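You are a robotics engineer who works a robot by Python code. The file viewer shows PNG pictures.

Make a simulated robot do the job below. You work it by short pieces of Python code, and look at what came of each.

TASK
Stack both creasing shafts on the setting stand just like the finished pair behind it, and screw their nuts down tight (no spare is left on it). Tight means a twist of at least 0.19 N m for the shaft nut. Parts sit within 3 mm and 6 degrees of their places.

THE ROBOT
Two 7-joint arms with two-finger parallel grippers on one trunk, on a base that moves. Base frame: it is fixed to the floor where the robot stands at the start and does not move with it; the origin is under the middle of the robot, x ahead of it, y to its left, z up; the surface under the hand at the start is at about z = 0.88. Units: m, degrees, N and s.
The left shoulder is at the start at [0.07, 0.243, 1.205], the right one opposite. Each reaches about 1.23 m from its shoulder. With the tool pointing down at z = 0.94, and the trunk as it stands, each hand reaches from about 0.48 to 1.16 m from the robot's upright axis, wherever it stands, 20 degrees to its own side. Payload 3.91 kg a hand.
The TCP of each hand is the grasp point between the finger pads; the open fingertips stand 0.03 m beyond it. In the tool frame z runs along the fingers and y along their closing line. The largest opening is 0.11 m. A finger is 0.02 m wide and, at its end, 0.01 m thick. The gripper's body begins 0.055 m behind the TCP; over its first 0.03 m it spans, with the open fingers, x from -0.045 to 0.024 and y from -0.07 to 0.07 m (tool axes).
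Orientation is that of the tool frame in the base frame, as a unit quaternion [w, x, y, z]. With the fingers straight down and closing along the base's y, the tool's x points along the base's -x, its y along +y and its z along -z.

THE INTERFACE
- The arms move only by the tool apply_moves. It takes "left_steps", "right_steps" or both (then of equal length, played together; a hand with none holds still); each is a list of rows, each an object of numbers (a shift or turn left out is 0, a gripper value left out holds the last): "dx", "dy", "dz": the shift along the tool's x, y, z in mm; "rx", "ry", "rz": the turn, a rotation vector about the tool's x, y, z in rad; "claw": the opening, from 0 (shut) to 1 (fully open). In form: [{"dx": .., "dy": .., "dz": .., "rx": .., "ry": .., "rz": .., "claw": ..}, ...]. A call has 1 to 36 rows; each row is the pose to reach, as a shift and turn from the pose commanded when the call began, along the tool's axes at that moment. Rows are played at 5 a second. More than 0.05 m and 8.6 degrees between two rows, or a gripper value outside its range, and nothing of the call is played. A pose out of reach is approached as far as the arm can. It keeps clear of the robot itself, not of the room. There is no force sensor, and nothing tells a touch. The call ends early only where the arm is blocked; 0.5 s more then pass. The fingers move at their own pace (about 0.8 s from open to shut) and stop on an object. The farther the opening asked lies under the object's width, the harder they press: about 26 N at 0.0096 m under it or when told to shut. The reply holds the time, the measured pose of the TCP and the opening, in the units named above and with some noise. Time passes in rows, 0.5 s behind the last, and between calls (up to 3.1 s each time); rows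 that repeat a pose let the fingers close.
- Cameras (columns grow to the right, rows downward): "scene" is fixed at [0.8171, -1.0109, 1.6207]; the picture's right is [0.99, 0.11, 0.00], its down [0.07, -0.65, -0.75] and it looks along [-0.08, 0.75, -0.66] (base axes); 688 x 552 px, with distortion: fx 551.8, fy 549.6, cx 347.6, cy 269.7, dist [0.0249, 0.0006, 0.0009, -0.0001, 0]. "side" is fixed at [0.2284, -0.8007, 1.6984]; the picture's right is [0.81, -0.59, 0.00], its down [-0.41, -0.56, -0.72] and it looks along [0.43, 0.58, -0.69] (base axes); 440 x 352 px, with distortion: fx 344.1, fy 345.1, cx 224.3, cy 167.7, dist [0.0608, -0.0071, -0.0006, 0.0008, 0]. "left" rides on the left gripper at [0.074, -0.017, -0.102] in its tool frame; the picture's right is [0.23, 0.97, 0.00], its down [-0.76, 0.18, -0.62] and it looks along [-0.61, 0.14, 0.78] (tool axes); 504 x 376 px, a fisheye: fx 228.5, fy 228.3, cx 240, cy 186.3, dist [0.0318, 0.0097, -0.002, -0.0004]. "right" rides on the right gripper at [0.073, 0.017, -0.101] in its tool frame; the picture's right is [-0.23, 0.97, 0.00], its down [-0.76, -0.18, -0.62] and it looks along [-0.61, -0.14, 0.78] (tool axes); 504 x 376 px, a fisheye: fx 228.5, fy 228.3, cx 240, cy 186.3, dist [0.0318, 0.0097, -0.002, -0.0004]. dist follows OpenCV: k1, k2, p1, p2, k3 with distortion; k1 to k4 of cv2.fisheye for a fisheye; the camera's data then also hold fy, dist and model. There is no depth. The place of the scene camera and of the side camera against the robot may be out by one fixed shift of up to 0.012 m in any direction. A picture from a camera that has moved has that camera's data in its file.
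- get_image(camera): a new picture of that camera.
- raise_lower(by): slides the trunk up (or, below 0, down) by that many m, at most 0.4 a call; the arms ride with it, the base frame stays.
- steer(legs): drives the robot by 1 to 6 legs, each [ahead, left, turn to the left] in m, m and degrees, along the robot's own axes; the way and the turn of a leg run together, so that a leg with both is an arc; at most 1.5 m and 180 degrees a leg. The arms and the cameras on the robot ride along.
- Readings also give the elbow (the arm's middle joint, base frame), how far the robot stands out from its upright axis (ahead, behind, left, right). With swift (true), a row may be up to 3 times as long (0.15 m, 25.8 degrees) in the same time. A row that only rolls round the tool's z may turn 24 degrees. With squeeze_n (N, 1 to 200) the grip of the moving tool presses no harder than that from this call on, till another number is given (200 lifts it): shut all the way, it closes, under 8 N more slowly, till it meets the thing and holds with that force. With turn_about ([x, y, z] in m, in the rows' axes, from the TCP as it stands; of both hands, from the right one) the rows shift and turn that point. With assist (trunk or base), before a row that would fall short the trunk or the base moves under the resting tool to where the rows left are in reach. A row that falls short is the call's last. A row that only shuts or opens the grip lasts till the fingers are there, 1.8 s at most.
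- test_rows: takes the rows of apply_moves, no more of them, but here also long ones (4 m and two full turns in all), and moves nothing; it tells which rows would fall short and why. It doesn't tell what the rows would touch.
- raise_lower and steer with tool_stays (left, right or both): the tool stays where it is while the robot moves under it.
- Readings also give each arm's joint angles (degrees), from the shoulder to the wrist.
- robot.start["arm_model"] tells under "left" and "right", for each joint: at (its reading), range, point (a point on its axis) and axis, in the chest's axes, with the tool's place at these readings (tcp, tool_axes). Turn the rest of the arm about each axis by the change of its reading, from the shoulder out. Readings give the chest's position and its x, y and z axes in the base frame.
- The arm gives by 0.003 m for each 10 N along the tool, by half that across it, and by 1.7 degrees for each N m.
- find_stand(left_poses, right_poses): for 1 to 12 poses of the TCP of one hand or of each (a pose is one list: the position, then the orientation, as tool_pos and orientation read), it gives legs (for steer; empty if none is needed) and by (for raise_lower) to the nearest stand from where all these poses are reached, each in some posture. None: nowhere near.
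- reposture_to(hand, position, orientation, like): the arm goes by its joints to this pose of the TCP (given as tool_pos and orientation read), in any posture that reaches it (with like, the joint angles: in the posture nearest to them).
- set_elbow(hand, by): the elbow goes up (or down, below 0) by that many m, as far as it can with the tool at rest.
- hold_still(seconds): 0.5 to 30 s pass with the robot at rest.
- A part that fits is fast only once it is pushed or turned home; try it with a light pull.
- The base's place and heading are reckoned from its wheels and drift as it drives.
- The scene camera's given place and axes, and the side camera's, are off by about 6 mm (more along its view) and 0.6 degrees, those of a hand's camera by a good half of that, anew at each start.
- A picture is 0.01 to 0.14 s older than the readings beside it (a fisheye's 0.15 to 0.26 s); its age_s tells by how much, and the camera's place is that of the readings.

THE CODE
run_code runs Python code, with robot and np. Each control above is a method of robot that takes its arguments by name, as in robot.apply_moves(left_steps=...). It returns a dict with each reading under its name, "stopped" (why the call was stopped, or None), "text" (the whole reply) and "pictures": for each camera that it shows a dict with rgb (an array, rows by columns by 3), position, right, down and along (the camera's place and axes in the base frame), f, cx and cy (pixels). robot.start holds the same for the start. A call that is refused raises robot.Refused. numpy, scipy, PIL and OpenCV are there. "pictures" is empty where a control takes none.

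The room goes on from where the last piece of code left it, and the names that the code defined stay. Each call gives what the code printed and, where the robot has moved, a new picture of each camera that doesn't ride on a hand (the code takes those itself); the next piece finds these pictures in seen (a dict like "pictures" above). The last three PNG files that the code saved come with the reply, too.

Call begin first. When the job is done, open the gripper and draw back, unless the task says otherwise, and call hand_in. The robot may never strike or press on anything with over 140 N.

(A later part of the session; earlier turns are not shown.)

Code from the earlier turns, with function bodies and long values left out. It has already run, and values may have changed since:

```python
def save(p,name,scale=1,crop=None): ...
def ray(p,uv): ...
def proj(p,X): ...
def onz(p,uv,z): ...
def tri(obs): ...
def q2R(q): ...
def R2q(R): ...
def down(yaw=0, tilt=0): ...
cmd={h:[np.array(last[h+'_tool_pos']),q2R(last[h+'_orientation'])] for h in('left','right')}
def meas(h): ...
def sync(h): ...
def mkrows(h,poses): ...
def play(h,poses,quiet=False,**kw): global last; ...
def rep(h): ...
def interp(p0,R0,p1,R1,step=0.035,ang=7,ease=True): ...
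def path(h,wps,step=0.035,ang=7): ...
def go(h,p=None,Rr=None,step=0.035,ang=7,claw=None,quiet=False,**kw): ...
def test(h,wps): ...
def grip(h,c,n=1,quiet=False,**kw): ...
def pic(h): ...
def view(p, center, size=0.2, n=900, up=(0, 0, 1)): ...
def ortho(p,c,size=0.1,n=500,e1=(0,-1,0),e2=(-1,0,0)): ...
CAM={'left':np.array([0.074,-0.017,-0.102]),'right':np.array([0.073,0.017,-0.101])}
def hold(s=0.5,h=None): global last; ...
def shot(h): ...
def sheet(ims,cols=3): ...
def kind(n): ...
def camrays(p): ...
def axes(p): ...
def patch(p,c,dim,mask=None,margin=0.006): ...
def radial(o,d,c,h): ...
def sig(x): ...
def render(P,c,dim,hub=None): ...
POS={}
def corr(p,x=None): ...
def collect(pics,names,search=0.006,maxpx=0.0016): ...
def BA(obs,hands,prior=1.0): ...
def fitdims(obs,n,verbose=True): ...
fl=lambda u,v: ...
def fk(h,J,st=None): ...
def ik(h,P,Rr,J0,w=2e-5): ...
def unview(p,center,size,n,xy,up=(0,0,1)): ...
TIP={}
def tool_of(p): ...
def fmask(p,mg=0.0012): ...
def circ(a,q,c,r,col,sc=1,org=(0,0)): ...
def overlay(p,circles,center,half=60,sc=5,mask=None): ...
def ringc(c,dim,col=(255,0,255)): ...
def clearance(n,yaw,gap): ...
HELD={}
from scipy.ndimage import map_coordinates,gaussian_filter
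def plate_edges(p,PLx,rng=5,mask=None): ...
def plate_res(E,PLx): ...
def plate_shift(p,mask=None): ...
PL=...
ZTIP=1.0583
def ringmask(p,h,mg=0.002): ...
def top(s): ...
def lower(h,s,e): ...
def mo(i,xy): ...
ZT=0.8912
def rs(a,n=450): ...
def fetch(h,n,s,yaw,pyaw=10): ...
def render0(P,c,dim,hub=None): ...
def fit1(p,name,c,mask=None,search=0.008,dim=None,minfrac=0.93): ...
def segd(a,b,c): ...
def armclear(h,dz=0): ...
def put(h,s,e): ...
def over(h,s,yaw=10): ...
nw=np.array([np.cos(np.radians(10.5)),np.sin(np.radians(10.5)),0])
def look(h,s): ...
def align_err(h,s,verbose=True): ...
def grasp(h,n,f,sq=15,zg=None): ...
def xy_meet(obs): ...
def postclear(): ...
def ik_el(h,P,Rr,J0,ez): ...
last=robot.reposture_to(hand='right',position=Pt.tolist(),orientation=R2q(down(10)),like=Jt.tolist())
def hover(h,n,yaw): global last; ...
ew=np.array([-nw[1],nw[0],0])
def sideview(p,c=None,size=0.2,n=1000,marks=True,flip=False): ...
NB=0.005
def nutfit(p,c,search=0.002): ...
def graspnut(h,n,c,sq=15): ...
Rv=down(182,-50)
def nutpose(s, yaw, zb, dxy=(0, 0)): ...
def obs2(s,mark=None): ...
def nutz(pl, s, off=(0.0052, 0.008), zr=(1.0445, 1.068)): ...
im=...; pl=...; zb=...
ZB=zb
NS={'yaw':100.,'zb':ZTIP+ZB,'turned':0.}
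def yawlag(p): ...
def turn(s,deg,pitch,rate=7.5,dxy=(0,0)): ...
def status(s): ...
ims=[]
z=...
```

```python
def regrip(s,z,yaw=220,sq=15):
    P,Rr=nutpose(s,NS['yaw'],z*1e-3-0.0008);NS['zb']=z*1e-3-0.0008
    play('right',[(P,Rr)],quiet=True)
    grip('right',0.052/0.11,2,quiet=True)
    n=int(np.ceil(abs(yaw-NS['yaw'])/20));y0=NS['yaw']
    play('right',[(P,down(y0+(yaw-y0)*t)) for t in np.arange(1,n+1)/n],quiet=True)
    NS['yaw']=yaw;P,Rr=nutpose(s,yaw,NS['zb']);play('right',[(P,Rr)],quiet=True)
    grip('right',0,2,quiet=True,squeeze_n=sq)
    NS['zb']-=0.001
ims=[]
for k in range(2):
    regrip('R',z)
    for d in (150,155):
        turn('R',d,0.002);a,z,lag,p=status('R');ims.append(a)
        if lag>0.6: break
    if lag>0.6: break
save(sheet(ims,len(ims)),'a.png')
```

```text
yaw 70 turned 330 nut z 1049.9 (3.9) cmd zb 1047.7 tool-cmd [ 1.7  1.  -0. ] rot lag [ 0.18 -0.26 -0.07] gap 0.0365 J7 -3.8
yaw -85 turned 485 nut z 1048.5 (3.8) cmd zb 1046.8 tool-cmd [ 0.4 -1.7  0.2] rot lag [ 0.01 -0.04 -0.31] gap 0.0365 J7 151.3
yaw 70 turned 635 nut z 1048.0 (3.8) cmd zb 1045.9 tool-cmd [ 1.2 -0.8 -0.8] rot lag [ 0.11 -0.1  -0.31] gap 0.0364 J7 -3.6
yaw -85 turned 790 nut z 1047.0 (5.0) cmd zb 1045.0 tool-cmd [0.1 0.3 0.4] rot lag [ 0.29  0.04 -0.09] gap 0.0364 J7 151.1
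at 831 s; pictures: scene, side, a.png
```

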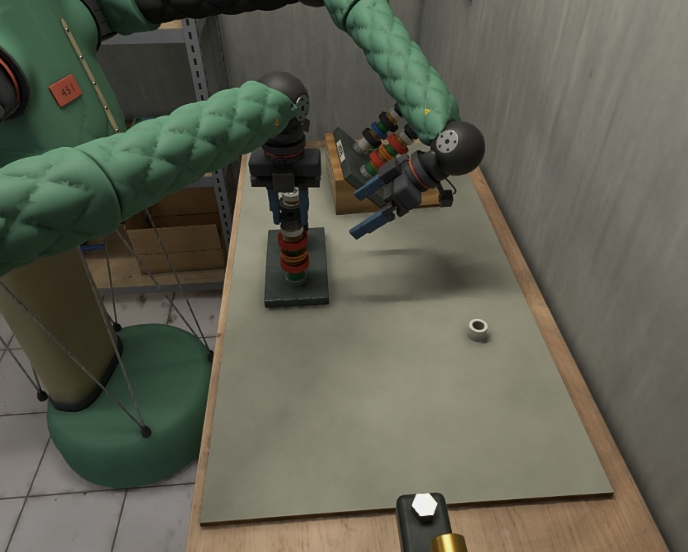

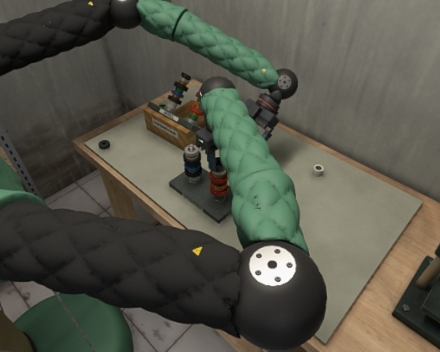

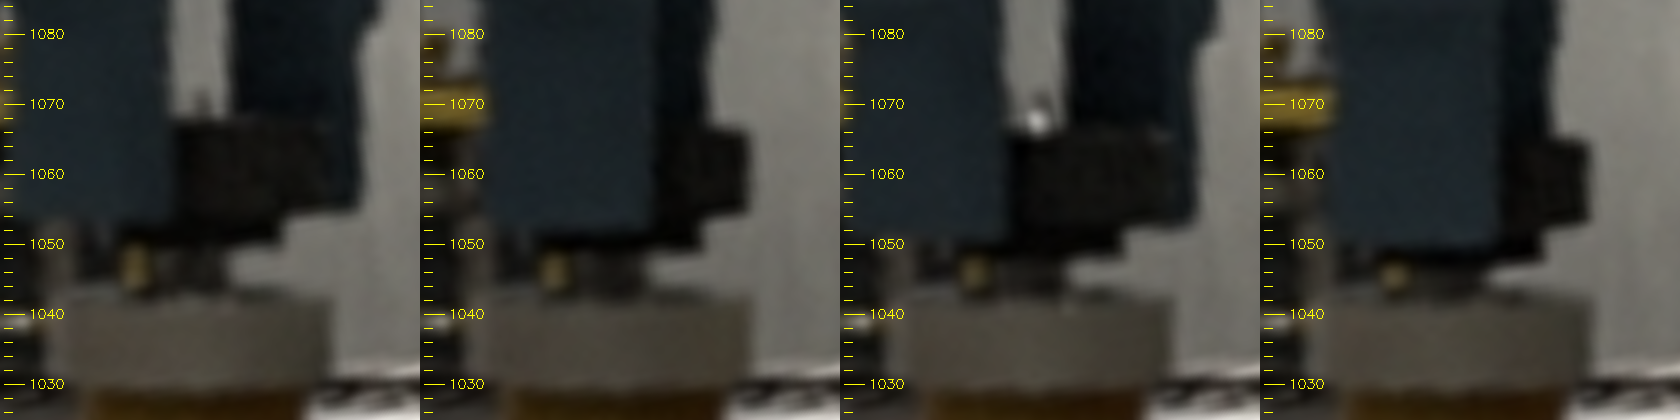

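```python
def regrip(s,z,yaw=220,sq=15):
    NS['zb']=z*1e-3-0.0002;P,Rr=nutpose(s,NS['yaw'],NS['zb'])
    grip('right',0.052/0.11,2,quiet=True)
    play('right',[(P,Rr)],quiet=True)
    n=int(np.ceil(abs(yaw-NS['yaw'])/20));y0=NS['yaw']
    play('right',[(P,down(y0+(yaw-y0)*t)) for t in np.arange(1,n+1)/n],quiet=True)
    NS['yaw']=yaw;P,Rr=nutpose(s,yaw,NS['zb']);play('right',[(P,Rr)],quiet=True)
    grip('right',0,2,quiet=True,squeeze_n=sq)
    NS['zb']-=0.0003
zest=lambda:1051.3-2*NS['turned']/360
ims=[]
regrip('R',zest());turn('R',305,0.002);a,z,lag,p=status('R');ims.append(a)
regrip('R',zest())
for d in (100,70,70,65):
    turn('R',d,0.002);a,z,lag,p=status('R');ims.append(a)
    if lag>0.45: break
save(sheet(ims,3),'a.png')
```

```text
yaw -85 turned 1095 nut z 1045.8 (4.3) cmd zb 1044.7 tool-cmd [ 0.4 -1.7  0.4] rot lag [ 0.11 -0.08 -0.06] gap 0.0365 J7 151.2
yaw 120 turned 1195 nut z 1045.5 (3.4) cmd zb 1044.2 tool-cmd [ 0. -1. -1.] rot lag [-0.26 -0.14  0.06] gap 0.0366 J7 -53.5
yaw 50 turned 1265 nut z 1045.3 (1.7) cmd zb 1043.8 tool-cmd [ 0.5 -0.1 -1.2] rot lag [-0.2   0.24  0.18] gap 0.0366 J7 16.3
yaw -20 turned 1335 nut z 1045.2 (2.2) cmd zb 1043.4 tool-cmd [-0.   0.  -1.5] rot lag [ 0.15  0.14 -0.  ] gap 0.0366 J7 86.3
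yaw -85 turned 1400 nut z 1045.1 (1.4) cmd zb 1043.0 tool-cmd [ 0.1 -0.4 -0.4] rot lag [ 0.3  -0.02 -0.21] gap 0.0366 J7 151.4
at 869 s; pictures: scene, side, a.png
```

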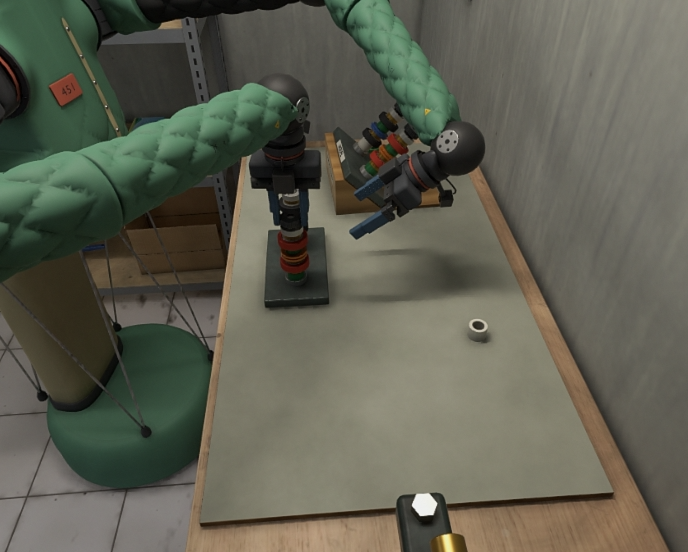

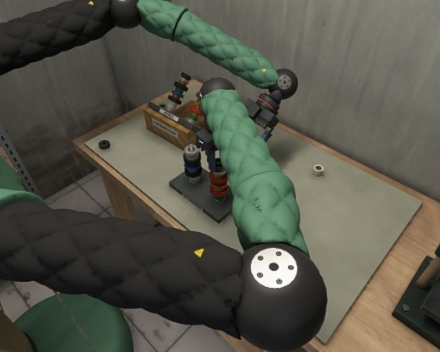

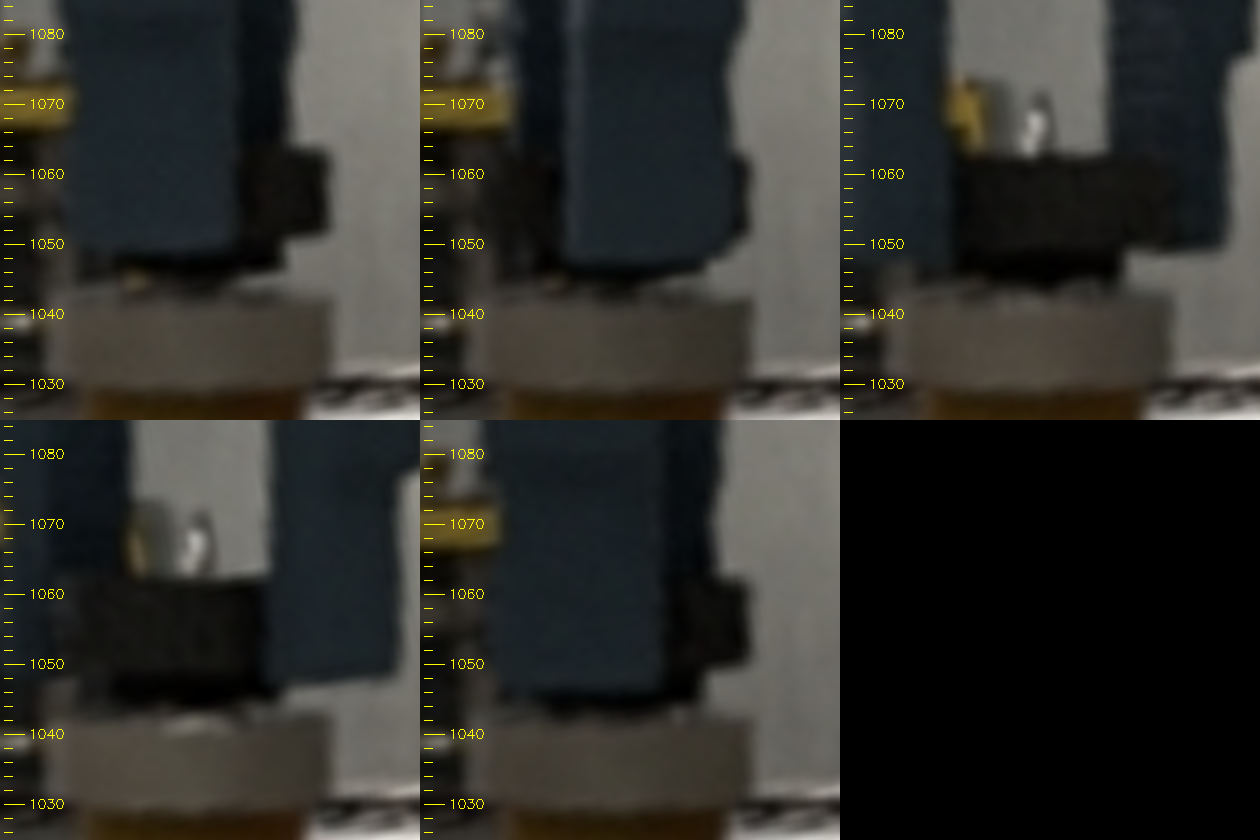

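```python
def nuttop(pl,s,off=(0.012,0.0145),zr=(1.056,1.072)):
    zs=np.arange(zr[0],zr[1],0.0001);os_=np.linspace(*off,8)
    X=np.r_[TIP[s][:2],0]+os_[None,:,None]*ew+zs[:,None,None]*np.array([0,0,1])
    uv=proj(corr(pl),X.reshape(-1,3));v=map_coordinates(pl['rgb'].mean(2),[uv[:,1],uv[:,0]],order=3).reshape(len(zs),-1).mean(1)
    d=np.gradient(gaussian_filter(v,4));k=np.argmax(d);return zs[k]*1e3,d[k]
KP=[]
def status(s):
    pl=shot('left');p=shot('right');T,Rm=tool_of(p);z,st=nuttop(pl,s);KP.append(p)
    print('yaw %.0f turned %.0f'%(NS['yaw'],NS['turned']),'nut top %.1f (%.1f)'%(z,st),'tool-cmd',np.round((T-cmd['right'][0])*1e3,1),'rot lag',np.round(yawlag(p),2),'gap',p['gap'],'J7+yaw %.1f'%(p['J'][6]+NS['yaw']))
    return sideview(pl,np.r_[TIP[s][:2],1.055],0.06,420),z,yawlag(p)[2],p
regrip('R',zest()+0.5);ims=[]
for i in range(10):
    turn('R',30,0.002,rate=5);a,z,lag,p=status('R');ims.append(a)
    if lag>0.5: break
save(sheet(ims[-3:],3),'a.png')
```

```text
yaw 190 turned 1430 nut top 1062.2 (3.6) tool-cmd [0.9 0.7 1.2] rot lag [ 0.18  0.09 -0.07] gap 0.0366 J7+yaw 66.7
yaw 160 turned 1460 nut top 1065.3 (0.1) tool-cmd [-0.4 -1.4 -0.1] rot lag [0.17 0.21 0.46] gap 0.0368 J7+yaw 65.9
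yaw 130 turned 1490 nut top 1069.8 (0.1) tool-cmd [ 0.5 -1.  -0.3] rot lag [ 0.3  -0.09  0.38] gap 0.0366 J7+yaw 65.8
yaw 100 turned 1520 nut top 1062.1 (3.5) tool-cmd [ 0.4  0.4 -0.4] rot lag [0.17 0.15 0.26] gap 0.0366 J7+yaw 65.8
yaw 70 turned 1550 nut top 1064.7 (0.2) tool-cmd [-0.6 -0.  -0.1] rot lag [ 0.29 -0.28  0.42] gap 0.0366 J7+yaw 65.8
yaw 40 turned 1580 nut top 1064.4 (0.7) tool-cmd [ 0.4 -1.4 -0.9] rot lag [ 0.01 -0.04  0.23] gap 0.0364 J7+yaw 66.0
yaw 10 turned 1610 nut top 1062.1 (3.6) tool-cmd [-1.  -0.3 -0.6] rot lag [0.   0.22 0.13] gap 0.0367 J7+yaw 66.0
yaw -20 turned 1640 nut top 1059.7 (0.1) tool-cmd [ 1.1 -0.2 -1.9] rot lag [0.11 0.21 0.14] gap 0.0367 J7+yaw 65.8
yaw -50 turned 1670 nut top 1067.6 (0.0) tool-cmd [ 0.9 -0.3 -1.4] rot lag [0.27 0.17 0.22] gap 0.0364 J7+yaw 65.6
yaw -80 turned 1700 nut top 1062.3 (3.9) tool-cmd [-0.3 -0.9  0.2] rot lag [ 0.17 -0.03  0.02] gap 0.0369 J7+yaw 65.9
at 902 s; pictures: scene, side, a.png
```

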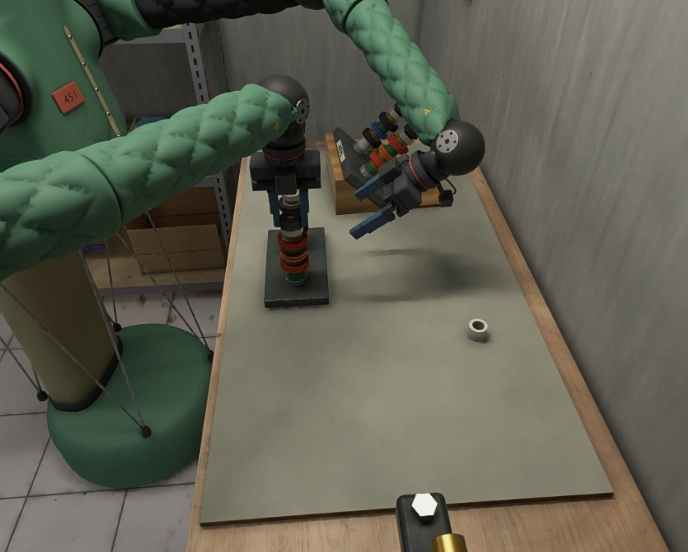

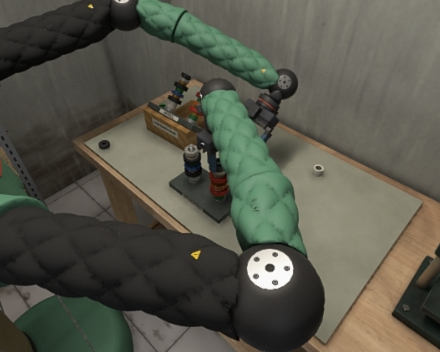

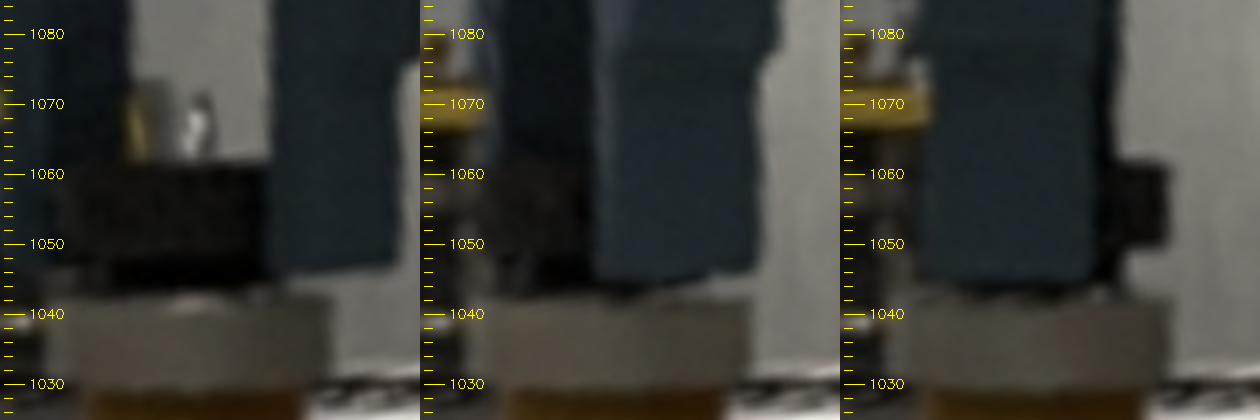

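```python
def yaw_read():
    p=shot('right');x,k,N=plate_shift(p,fmask(p));return np.array([yawlag(p)[2],-(p['J'][6]+NS['yaw']),yawlag(p)[2]-x[2]]),p
def tighten(s,sq=26,yaw=40,deg=20):
    regrip(s,1044.8,yaw,sq);NS['zb']+=0.0003
    b0,_=yaw_read()
    for d in (2,3,5,deg-10):
        turn(s,d,0,rate=2.5);b,p=yaw_read();print(' +%d deg: lag (camera axes, joint 7, plate in picture)'%d,np.round(b-b0,2),'gap',p['gap'])
    grip('right',0.052/0.11,3,quiet=True);b2,p=yaw_read()
    print('spring-back deg',np.round(b-b2,2),'-> N m',np.round((b-b2)/1.7,2))
    a,z,lag,p=status(s);return a,p
a,p=tighten('R',yaw=30);save(np.hstack([a,rs(overlay(p,[],np.r_[TIP['R'][:2],1.055],half=50),420)]),'a.png')
```

```text
+2 deg: lag (camera axes, joint 7, plate in picture) [0.76 0.7  0.79] gap 0.0374
 +3 deg: lag (camera axes, joint 7, plate in picture) [0.52 0.6  0.46] gap 0.0373
 +5 deg: lag (camera axes, joint 7, plate in picture) [0.4 0.6 0.4] gap 0.0372
 +10 deg: lag (camera axes, joint 7, plate in picture) [0.43 0.7  0.37] gap 0.0364
spring-back deg [0.39 0.5  0.47] -> N m [0.23 0.29 0.28]
yaw 10 turned 1720 nut top 1061.8 (3.9) tool-cmd [ 0.6 -1.7 -0.6] rot lag [-0.19 -0.12 -0.06] gap 0.0528 J7+yaw 66.0
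at 914 s; pictures: scene, side, a.png
```

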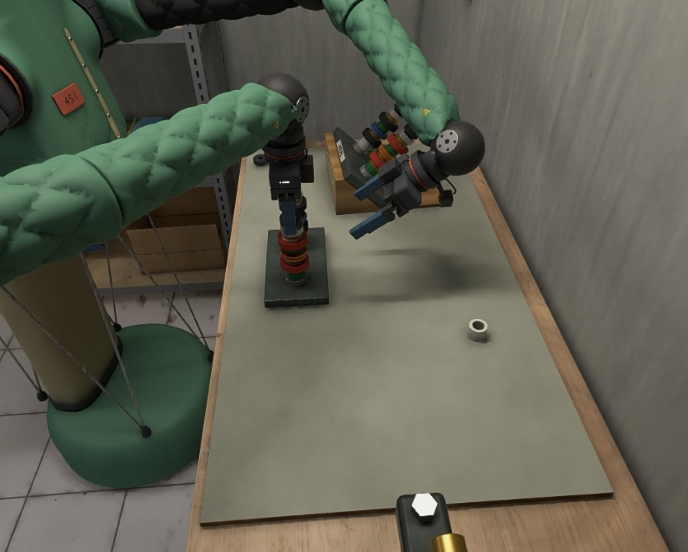

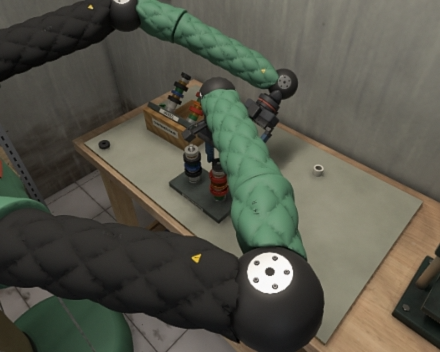

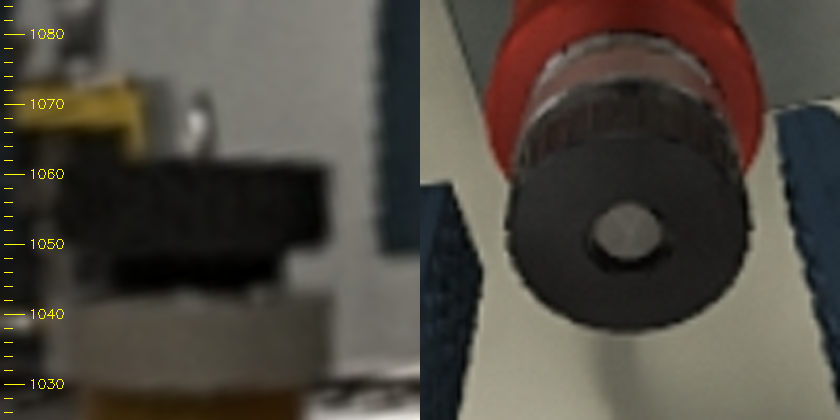

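```python
HELD.pop('right');p0=cmd['right'][0];go('right',(p0[0],p0[1],1.15),down(10),step=0.02,quiet=True)
OBSV=(cmd['left'][0].copy(),cmd['left'][1])
for w in [((0.82,-0.15,1.15),down(182,-10)),((0.85,0.05,1.22),down(80)),((0.87,0.30,1.27),down(10))]:
    go('left',*w,step=0.025,quiet=True);print(armclear('left'),last['left_elbow'])
go('right',(0.58,-0.02,1.17),down(10));print(last['right_elbow'])
if last['right_elbow'][2]<1.39:
    Pt=np.array([0.58,-0.02,1.17]);Jt,e_=ik_el('right',Pt,down(10),last['right_joint angles'],1.44)
    last=robot.reposture_to(hand='right',position=Pt.tolist(),orientation=R2q(down(10)),like=Jt.tolist());cmd['right']=[Pt.copy(),down(10)];print(last['stopped'],last['right_elbow'])
POS['nutA']=np.array([0.4507,0.2083,ZT+NB])
test('right',[(np.r_[POS['nutA'][:2],1.135],down(10)),(np.r_[POS['nutA'][:2],0.926],down(10))])
p,f,a=hover('right','nutA',10);save(a,'a.png')
```

```text
(277, 'mR') [0.5469, 0.2375, 1.4872]
(220, 'post') [0.5203, 0.4394, 1.4678]
(128, 'post') [0.4485, 0.5877, 1.4168]
right t 927.7 pos [ 0.5788 -0.0203  1.1705] err mm [-1.2 -0.3  0.5] rot err [-0.12  0.1   0.1 ] gap 0.0528 J [111.4, 34.4, -96.6, 123.4, 107.2, -85.2, 77.3]
[0.508, -0.5143, 1.3996]
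every row is in reach
  1.07 (210, 'tipL') [0.5775, -0.2679, 1.4207]
  1.01 (173, 'tipL') [0.5867, -0.2554, 1.3894]
  0.9578 (142, 'tipL') [0.6006, -0.244, 1.3605]
nutA [0.4506 0.2074 0.8962] moved [-0.1 -0.9  0. ] rms 8.2 finger room 267 arm room (134, 'tipL') elbow [0.6021, -0.2337, 1.3309] [101.6, 2.8, -108.1, 119.7, 91.2, -69.4, 105.0]
at 935 s; pictures: scene, side, a.png
```

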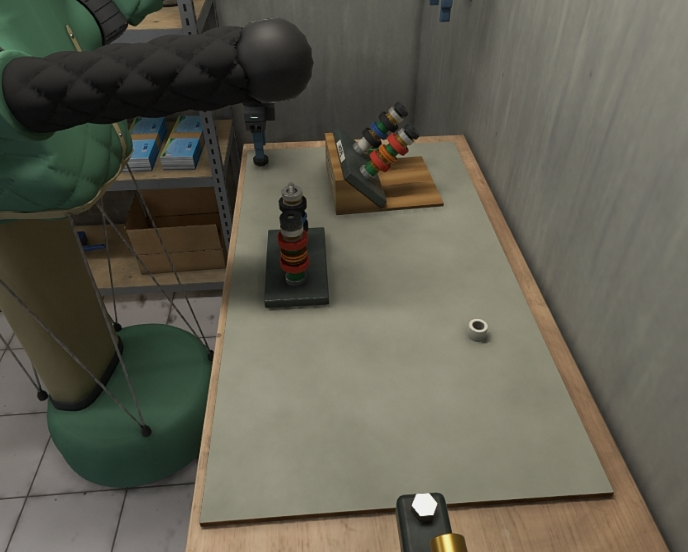

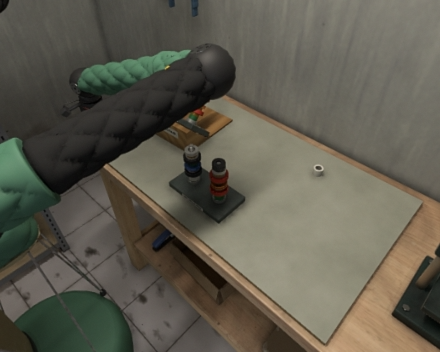

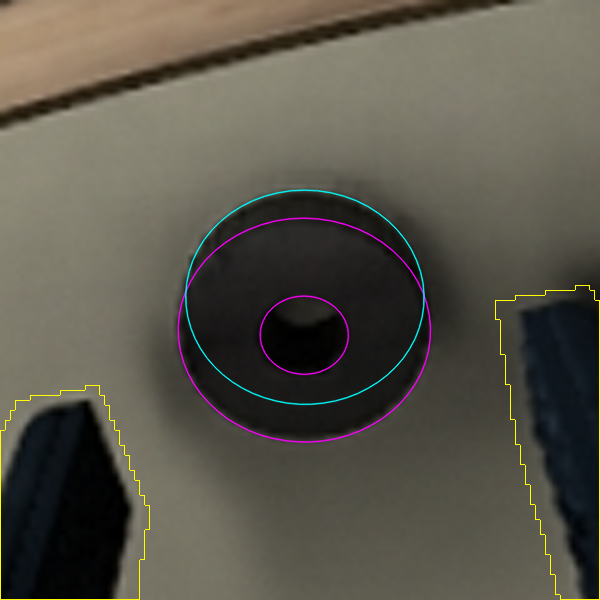

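```python
b=graspnut('right','nutA',f['c']);assert 0.034<last['right_finger_gap']<0.041
p0=cmd['right'][0];go('right',(p0[0],p0[1],1.15),quiet=True)
P,Rr=nutpose('L',100,ZTIP+0.004);go('right',(0.58,-0.02,1.16),down(40),quiet=True);go('right',np.r_[P[:2],1.14],Rr,quiet=True)
camp=np.r_[PL[:2],1.062]+nw*0.265+ew*0.03
for w in [((0.85,0.05,1.22),down(80)),((0.84,-0.12,1.15),down(182,-15)),(camp-Rv.apply(CAM['left']),Rv)]:
    go('left',*w,step=0.025,quiet=True);print(armclear('left'),last['left_elbow'])
go('right',P,step=0.015)
im,pl,pr=obs2('L');save(im,'a.png');save(b,'b.png');print(plate_shift(pr,fmask(pr)|ringmask(pr,'right')))
```

```text
off mm [-1.3  0.7 -0.3]
 off mm [-1.4  0.2  1.1]
 off mm [0.4 0.  0.3]
nutA gap 0.0366 in hand mm [-1.   0.4 29. ] x before -0.4 rms 9.1
(220, 'post') [0.5215, 0.438, 1.464]
(260, 'mR') [0.5565, 0.25, 1.4719]
(160, 'tipL') [0.5972, 0.2521, 1.3588]
right t 961.8 pos [ 0.6063 -0.139   1.0936] err mm [ 0.2  0.5 -2.7] rot err [ 0.09 -0.07  0.23] gap 0.0366 J [99.5, 47.7, -93.7, 126.4, 96.5, -88.8, -21.8]
nut-tip mm [2.1 1.  1.6] tool-cmd [ 2.   0.9 -2.4] read-cmd [ 0.1  1.  -2.6] gap 0.0366 J7 -21.7
(array([ 0.9102, -0.3798, -0.1153]), 55, 56)
at 963 s; pictures: scene, side, a.png, b.png
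```

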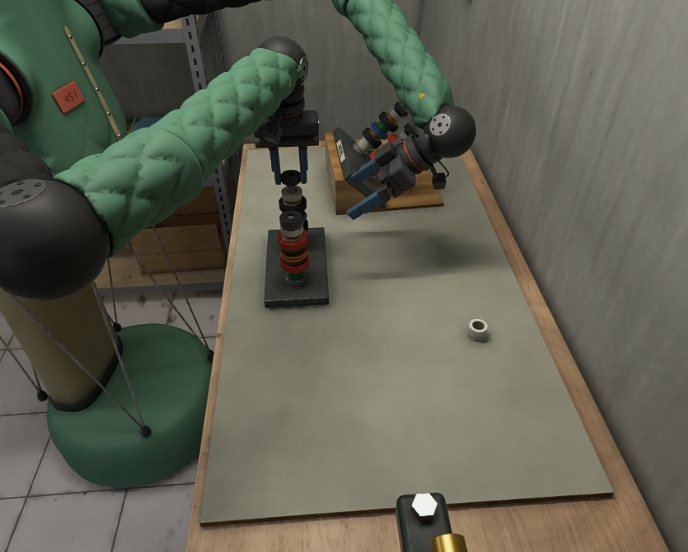

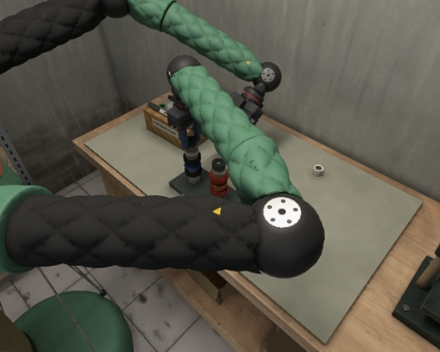

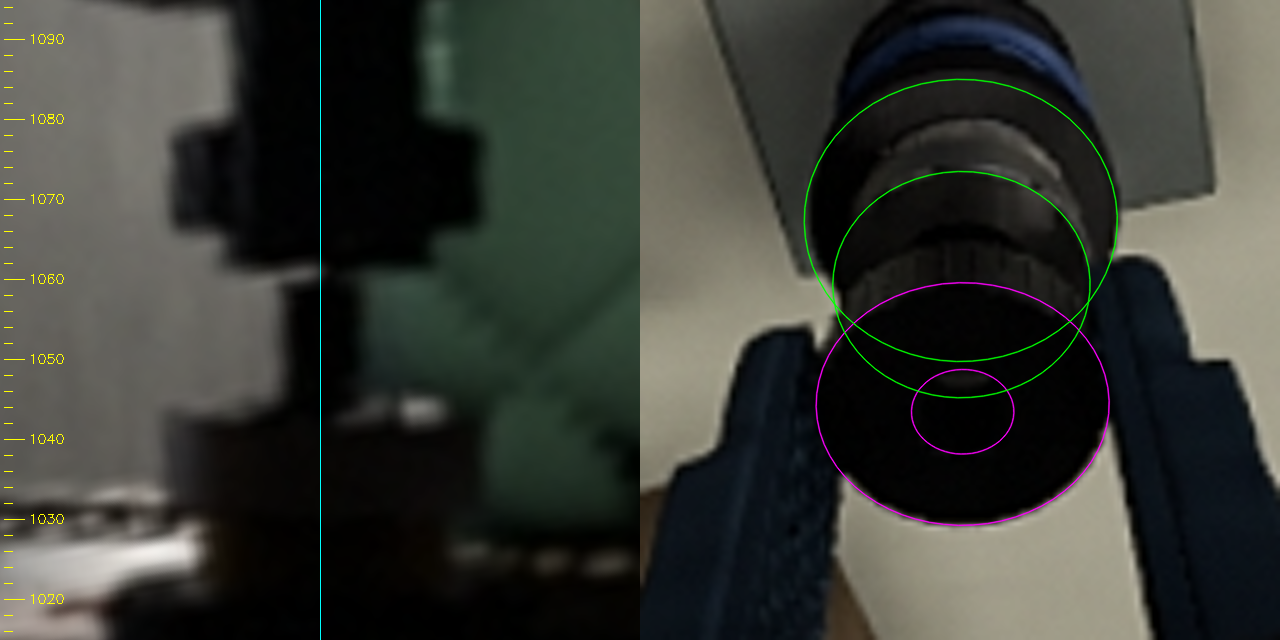

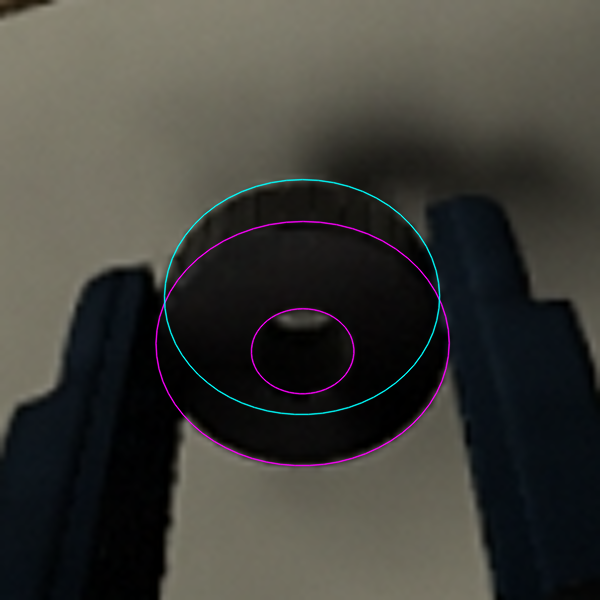

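```python
DXY=np.array([-0.0005,-0.0005]);nzL=lambda pl:nutz(pl,'L',(-0.0105,-0.0075),(1.046,1.064))
print(nzL(pl))
for zb in (0.0,-0.003,-0.006,-0.008,-0.010,-0.012):
    P,Rr=nutpose('L',100,ZTIP+zb,DXY);go('right',P,step=0.002,quiet=True)
    im,pl,pr=obs2('L');z=nzL(pl)[0];print(zb,round(z,1),'lag',round(z-(ZTIP+zb)*1e3,1))
    if z-(ZTIP+zb)*1e3>2.8 and zb<-0.002: break
save(im,'a.png');ZB=zb
```

```text
(np.float64(1060.8999999999985), np.float64(3.647861828428642))
nut-tip mm [ 0.9 -0.4 -1.8] tool-cmd [ 1.2  0.  -1.8] read-cmd [ 0.5  0.6 -1.1] gap 0.0365 J7 -21.8
0.0 1057.8 lag -0.5
nut-tip mm [ 0.5 -0.7 -5.7] tool-cmd [ 0.9 -0.4 -2.7] read-cmd [ 0.3 -0.1 -1.2] gap 0.0366 J7 -21.7
-0.003 1054.5 lag -0.8
nut-tip mm [ 0.8 -0.6 -7.7] tool-cmd [ 1.3 -0.2 -1.7] read-cmd [ 0.5  0.6 -1.6] gap 0.0365 J7 -21.6
-0.006 1051.8 lag -0.5
nut-tip mm [ 0.8 -0.7 -7.7] tool-cmd [ 1.2 -0.2  0.3] read-cmd [0.5 0.5 0.4] gap 0.0365 J7 -21.7
-0.008 1051.7 lag 1.4
nut-tip mm [ 0.9 -0.6 -7.7] tool-cmd [ 1.2 -0.2  2.3] read-cmd [0.4 0.5 2.4] gap 0.0365 J7 -21.6
-0.01 1051.7 lag 3.4
at 971 s; pictures: scene, side, a.png
```

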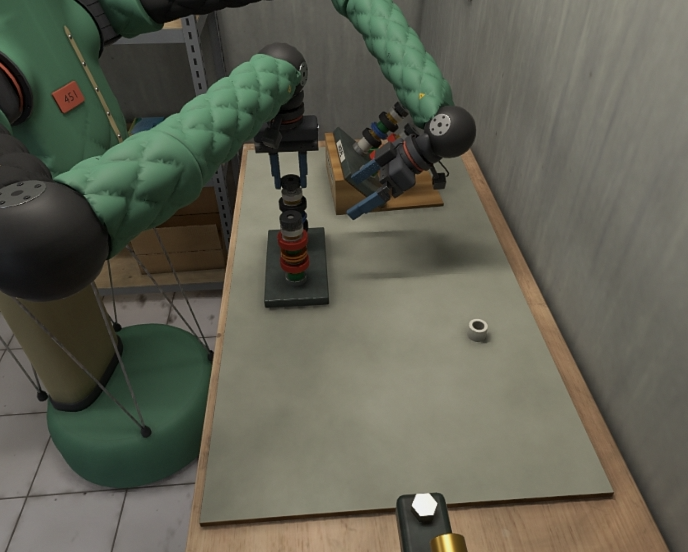

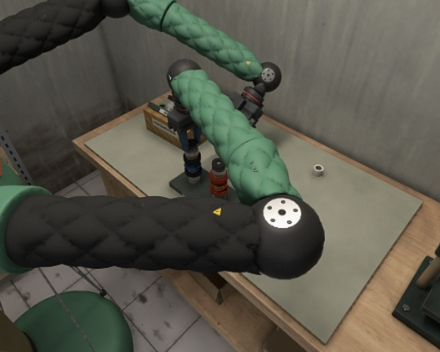

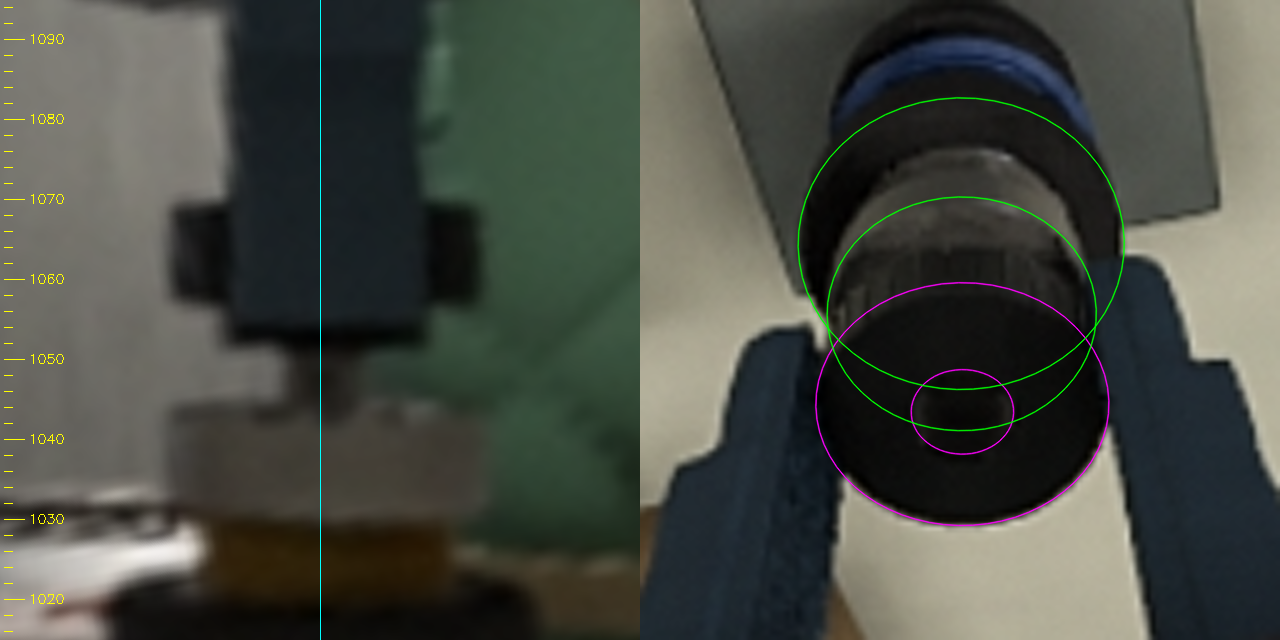

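```python
NS.update(yaw=100.,zb=ZTIP-0.0085,turned=0.)
def status(s):
    pl=shot('left');p=shot('right');T,Rm=tool_of(p);z,st=nuttop(pl,s,(-0.0175,-0.0145),(1.057,1.073));KP.append(p)
    print('yaw %.0f turned %.0f'%(NS['yaw'],NS['turned']),'nut top %.1f (%.1f)'%(z,st),'tool-cmd',np.round((T-cmd['right'][0])*1e3,1),'rot lag',np.round(yawlag(p),2),'gap',p['gap'],'J7+yaw %.1f'%(p['J'][6]+NS['yaw']))
    return sideview(pl,np.r_[TIP[s][:2],1.055],0.06,420),z,yawlag(p)[2],p
a,z0,lag,p=status('L');ims=[a]
turn('L',180,0.002,dxy=DXY);a,z,lag,p=status('L');ims.append(a)
assert 0.5<z0-z<1.6,(z0,z)
HELD['right']=('nutA',np.array([0,0.0004,0.0303]),None)
zest=lambda:1051.7-2*NS['turned']/360
for k in range(2):
    regrip('L',zest()+0.5,yaw=230);turn('L',310,0.002);a,z,lag,p=status('L');ims.append(a)
    if lag>0.5: break
save(sheet(ims,4),'a.png')
```

```text
yaw 100 turned 0 nut top 1069.6 (3.9) tool-cmd [0.3 0.5 2.9] rot lag [ 0.23 -0.31  0.01] gap 0.0365 J7+yaw 78.4
yaw -80 turned 180 nut top 1069.2 (3.9) tool-cmd [1.4 1.3 0.6] rot lag [ 0.05 -0.13 -0.41] gap 0.0365 J7+yaw 78.6
Traceback (most recent call last):
  File "code83", line 9, in <module>
    assert 0.5<z0-z<1.6,(z0,z)
           ^^^^^^^^^^^^
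AssertionError: (np.float64(1069.5999999999985), np.float64(1069.1999999999987))
at 978 s; pictures: scene, side
```

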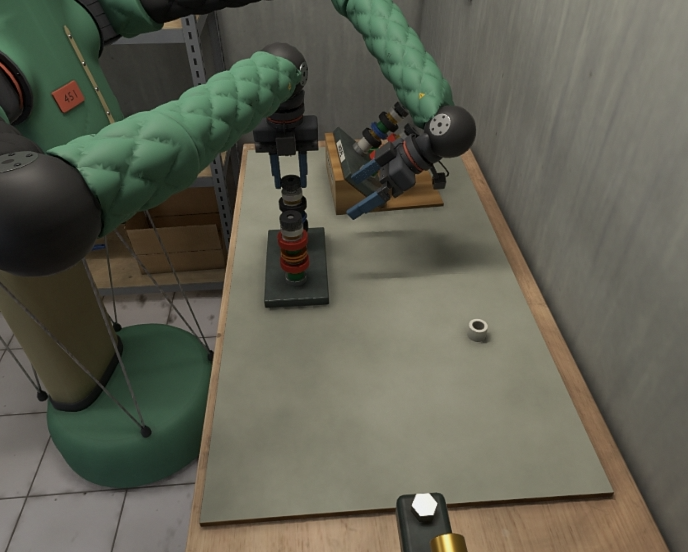

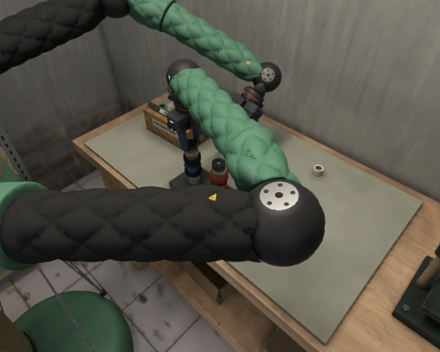

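```python
print(nzL(shot('left')))
HELD['right']=('nutA',np.array([0,0.0004,0.0303]),None)
regrip('L',1051.6,yaw=230);NS['zb']-=0.001
for d in (130,180):
    turn('L',d,0.002);a,z,lag,p=status('L');ims.append(a);print(nzL(shot('left')))
save(sheet(ims,4),'a.png')
```

```text
(np.float64(1050.4999999999995), np.float64(3.5068932754480073))
yaw 100 turned 310 nut top 1068.2 (3.9) tool-cmd [1.  0.4 1. ] rot lag [ 0.   -0.    0.08] gap 0.0373 J7+yaw 78.6
(np.float64(1049.9999999999995), np.float64(3.7009327901803317))
yaw -80 turned 490 nut top 1067.5 (3.5) tool-cmd [-0.1 -2.5 -0.7] rot lag [-0.11 -0.07  0.1 ] gap 0.0364 J7+yaw 78.0
(np.float64(1048.8999999999996), np.float64(3.896561632082282))
at 998 s; pictures: scene, side, a.png
```

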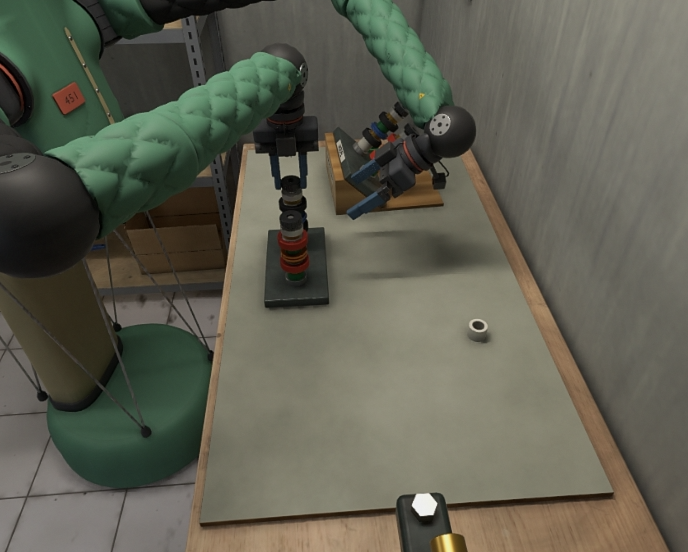

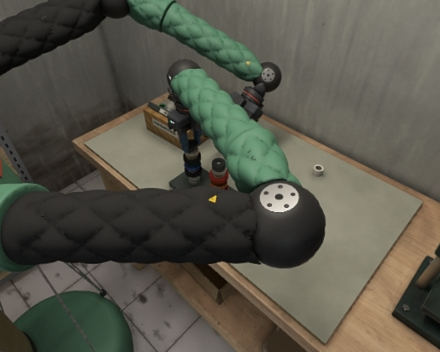

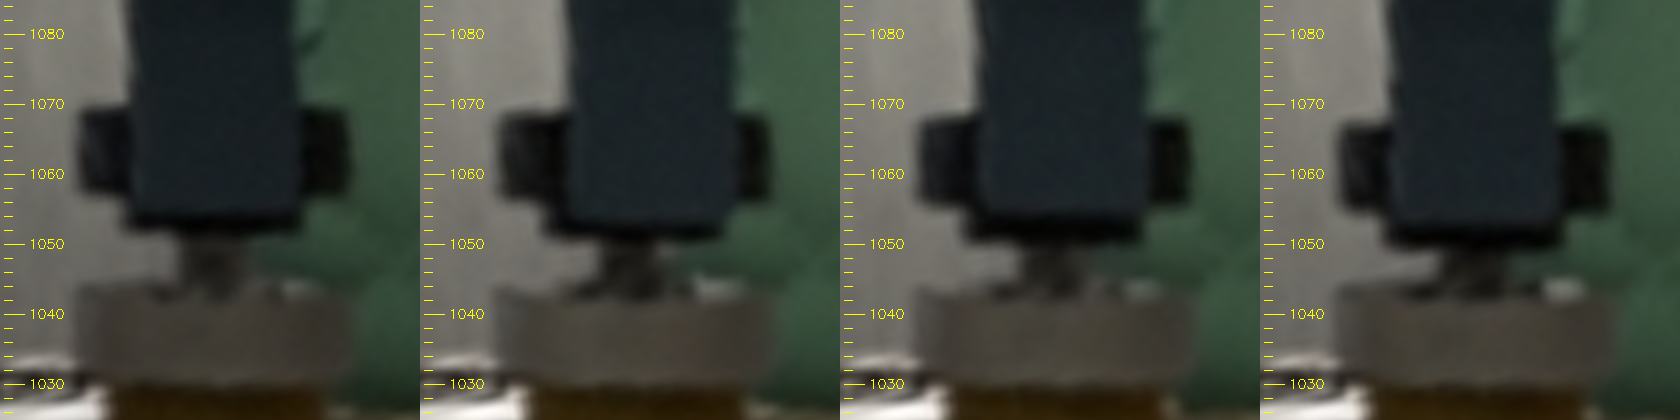

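```python
ims=[]
for d,y0 in ((310,230),(310,230),(270,190)):
    regrip('L',zest()+0.7,yaw=y0);turn('L',d,0.002);a,z,lag,p=status('L');ims.append(a)
save(sheet(ims,3),'a.png')
```

```text
yaw -80 turned 800 nut top 1065.8 (3.4) tool-cmd [ 0.4  0.1 -0.7] rot lag [ 0.2 -0.1 -0.1] gap 0.0369 J7+yaw 78.3
yaw -80 turned 1110 nut top 1064.6 (3.7) tool-cmd [ 0.6  0.  -1.3] rot lag [-0.07  0.36 -0.11] gap 0.0376 J7+yaw 78.1
yaw -80 turned 1380 nut top 1063.2 (4.2) tool-cmd [-0.1 -2.  -0.7] rot lag [-0.2  -0.07 -0.31] gap 0.0376 J7+yaw 78.6
at 1047 s; pictures: scene, side, a.png
```

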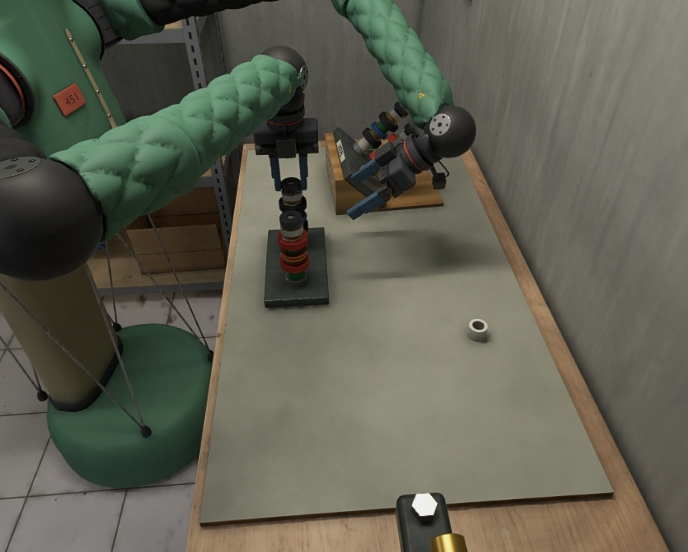

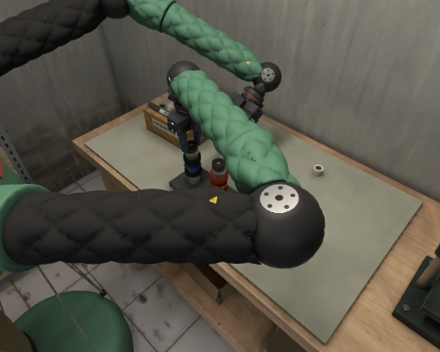

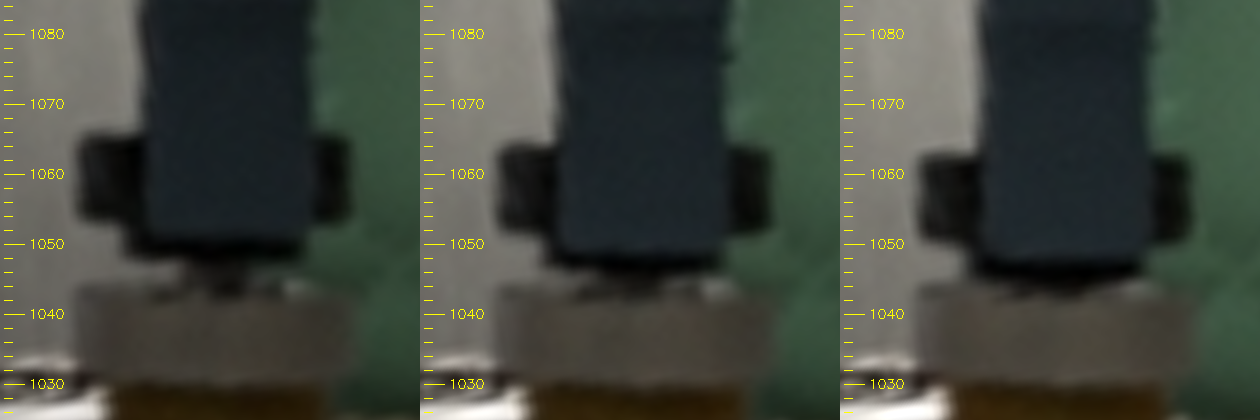

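```python
regrip('L',1045.0,yaw=220);ims=[];cnt=0
for i in range(10):
    turn('L',30,0.001,rate=5);a,z,lag,p=status('L');ims.append(a)
    cnt=cnt+1 if p['J'][6]+NS['yaw']<78.05 else 0
    if cnt>=3: break
save(sheet(ims[-3:],3),'a.png')
```

```text
yaw 190 turned 1410 nut top 1062.6 (4.1) tool-cmd [ 0.3 -0.6  1. ] rot lag [ 0.16 -0.01 -0.18] gap 0.0373 J7+yaw 78.8
yaw 160 turned 1440 nut top 1059.7 (0.3) tool-cmd [-0.1 -0.9  0. ] rot lag [ 0.05 -0.14  0.15] gap 0.0373 J7+yaw 78.6
yaw 130 turned 1470 nut top 1065.9 (0.2) tool-cmd [ 0.3 -0.6 -0.3] rot lag [ 0.07 -0.    0.1 ] gap 0.0373 J7+yaw 78.4
yaw 100 turned 1500 nut top 1062.5 (3.8) tool-cmd [-0.1 -1.5 -1. ] rot lag [0.11 0.2  0.55] gap 0.0371 J7+yaw 77.8
yaw 70 turned 1530 nut top 1070.1 (0.0) tool-cmd [ 0.8 -0.4  1.2] rot lag [0.18 0.13 0.47] gap 0.0371 J7+yaw 77.9
yaw 40 turned 1560 nut top 1063.7 (0.1) tool-cmd [ 2.3 -0.9 -1.5] rot lag [0.07 0.13 0.34] gap 0.0374 J7+yaw 78.2
yaw 10 turned 1590 nut top 1062.5 (4.1) tool-cmd [ 0.4  0.3 -1.5] rot lag [0.03 0.29 0.05] gap 0.0374 J7+yaw 78.3
yaw -20 turned 1620 nut top 1058.6 (0.3) tool-cmd [ 1.2 -1.  -0.3] rot lag [0.21 0.3  0.24] gap 0.0374 J7+yaw 78.2
yaw -50 turned 1650 nut top 1058.0 (0.3) tool-cmd [-0.2  0.1 -0.8] rot lag [-0.05  0.05  0.32] gap 0.0374 J7+yaw 78.4
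yaw -80 turned 1680 nut top 1062.5 (3.7) tool-cmd [ 0.3 -0.3 -1.4] rot lag [ 0.27 -0.01  0.22] gap 0.0369 J7+yaw 78.2
at 1080 s; pictures: scene, side, a.png
```

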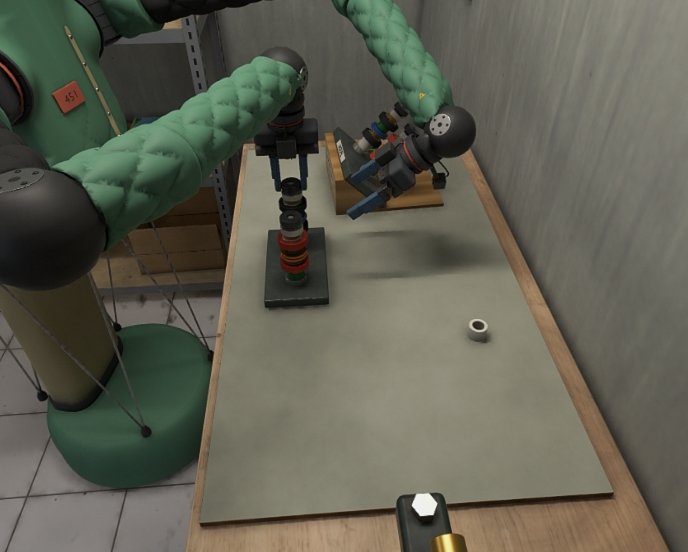

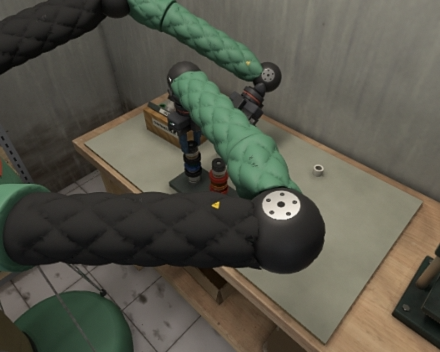

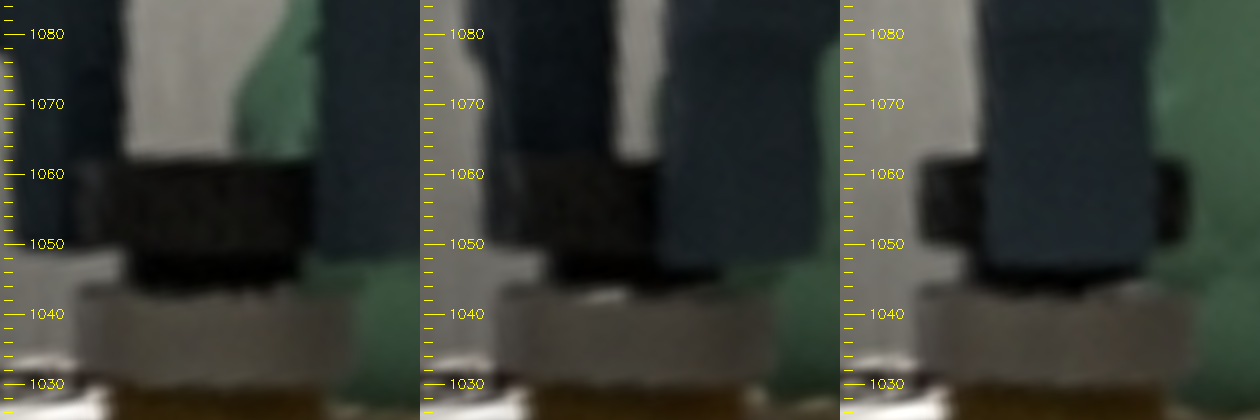

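```python
a,p=tighten('L',yaw=30);save(np.hstack([a,rs(overlay(p,[],np.r_[TIP['L'][:2],1.055],half=50),420)]),'a.png')
```

```text
+2 deg: lag (camera axes, joint 7, plate in picture) [0.4 0.5 0.4] gap 0.0374
 +3 deg: lag (camera axes, joint 7, plate in picture) [0.34 0.5  0.29] gap 0.0373
 +5 deg: lag (camera axes, joint 7, plate in picture) [0.28 0.5  0.26] gap 0.0366
 +10 deg: lag (camera axes, joint 7, plate in picture) [0.94 1.2  0.93] gap 0.0366
spring-back deg [1.03 1.   1.02] -> N m [0.6  0.59 0.6 ]
yaw 10 turned 1700 nut top 1062.4 (4.2) tool-cmd [ 0.2 -0.6 -1.2] rot lag [ 0.13 -0.02 -0.24] gap 0.0524 J7+yaw 78.6
at 1093 s; pictures: scene, side, a.png
```

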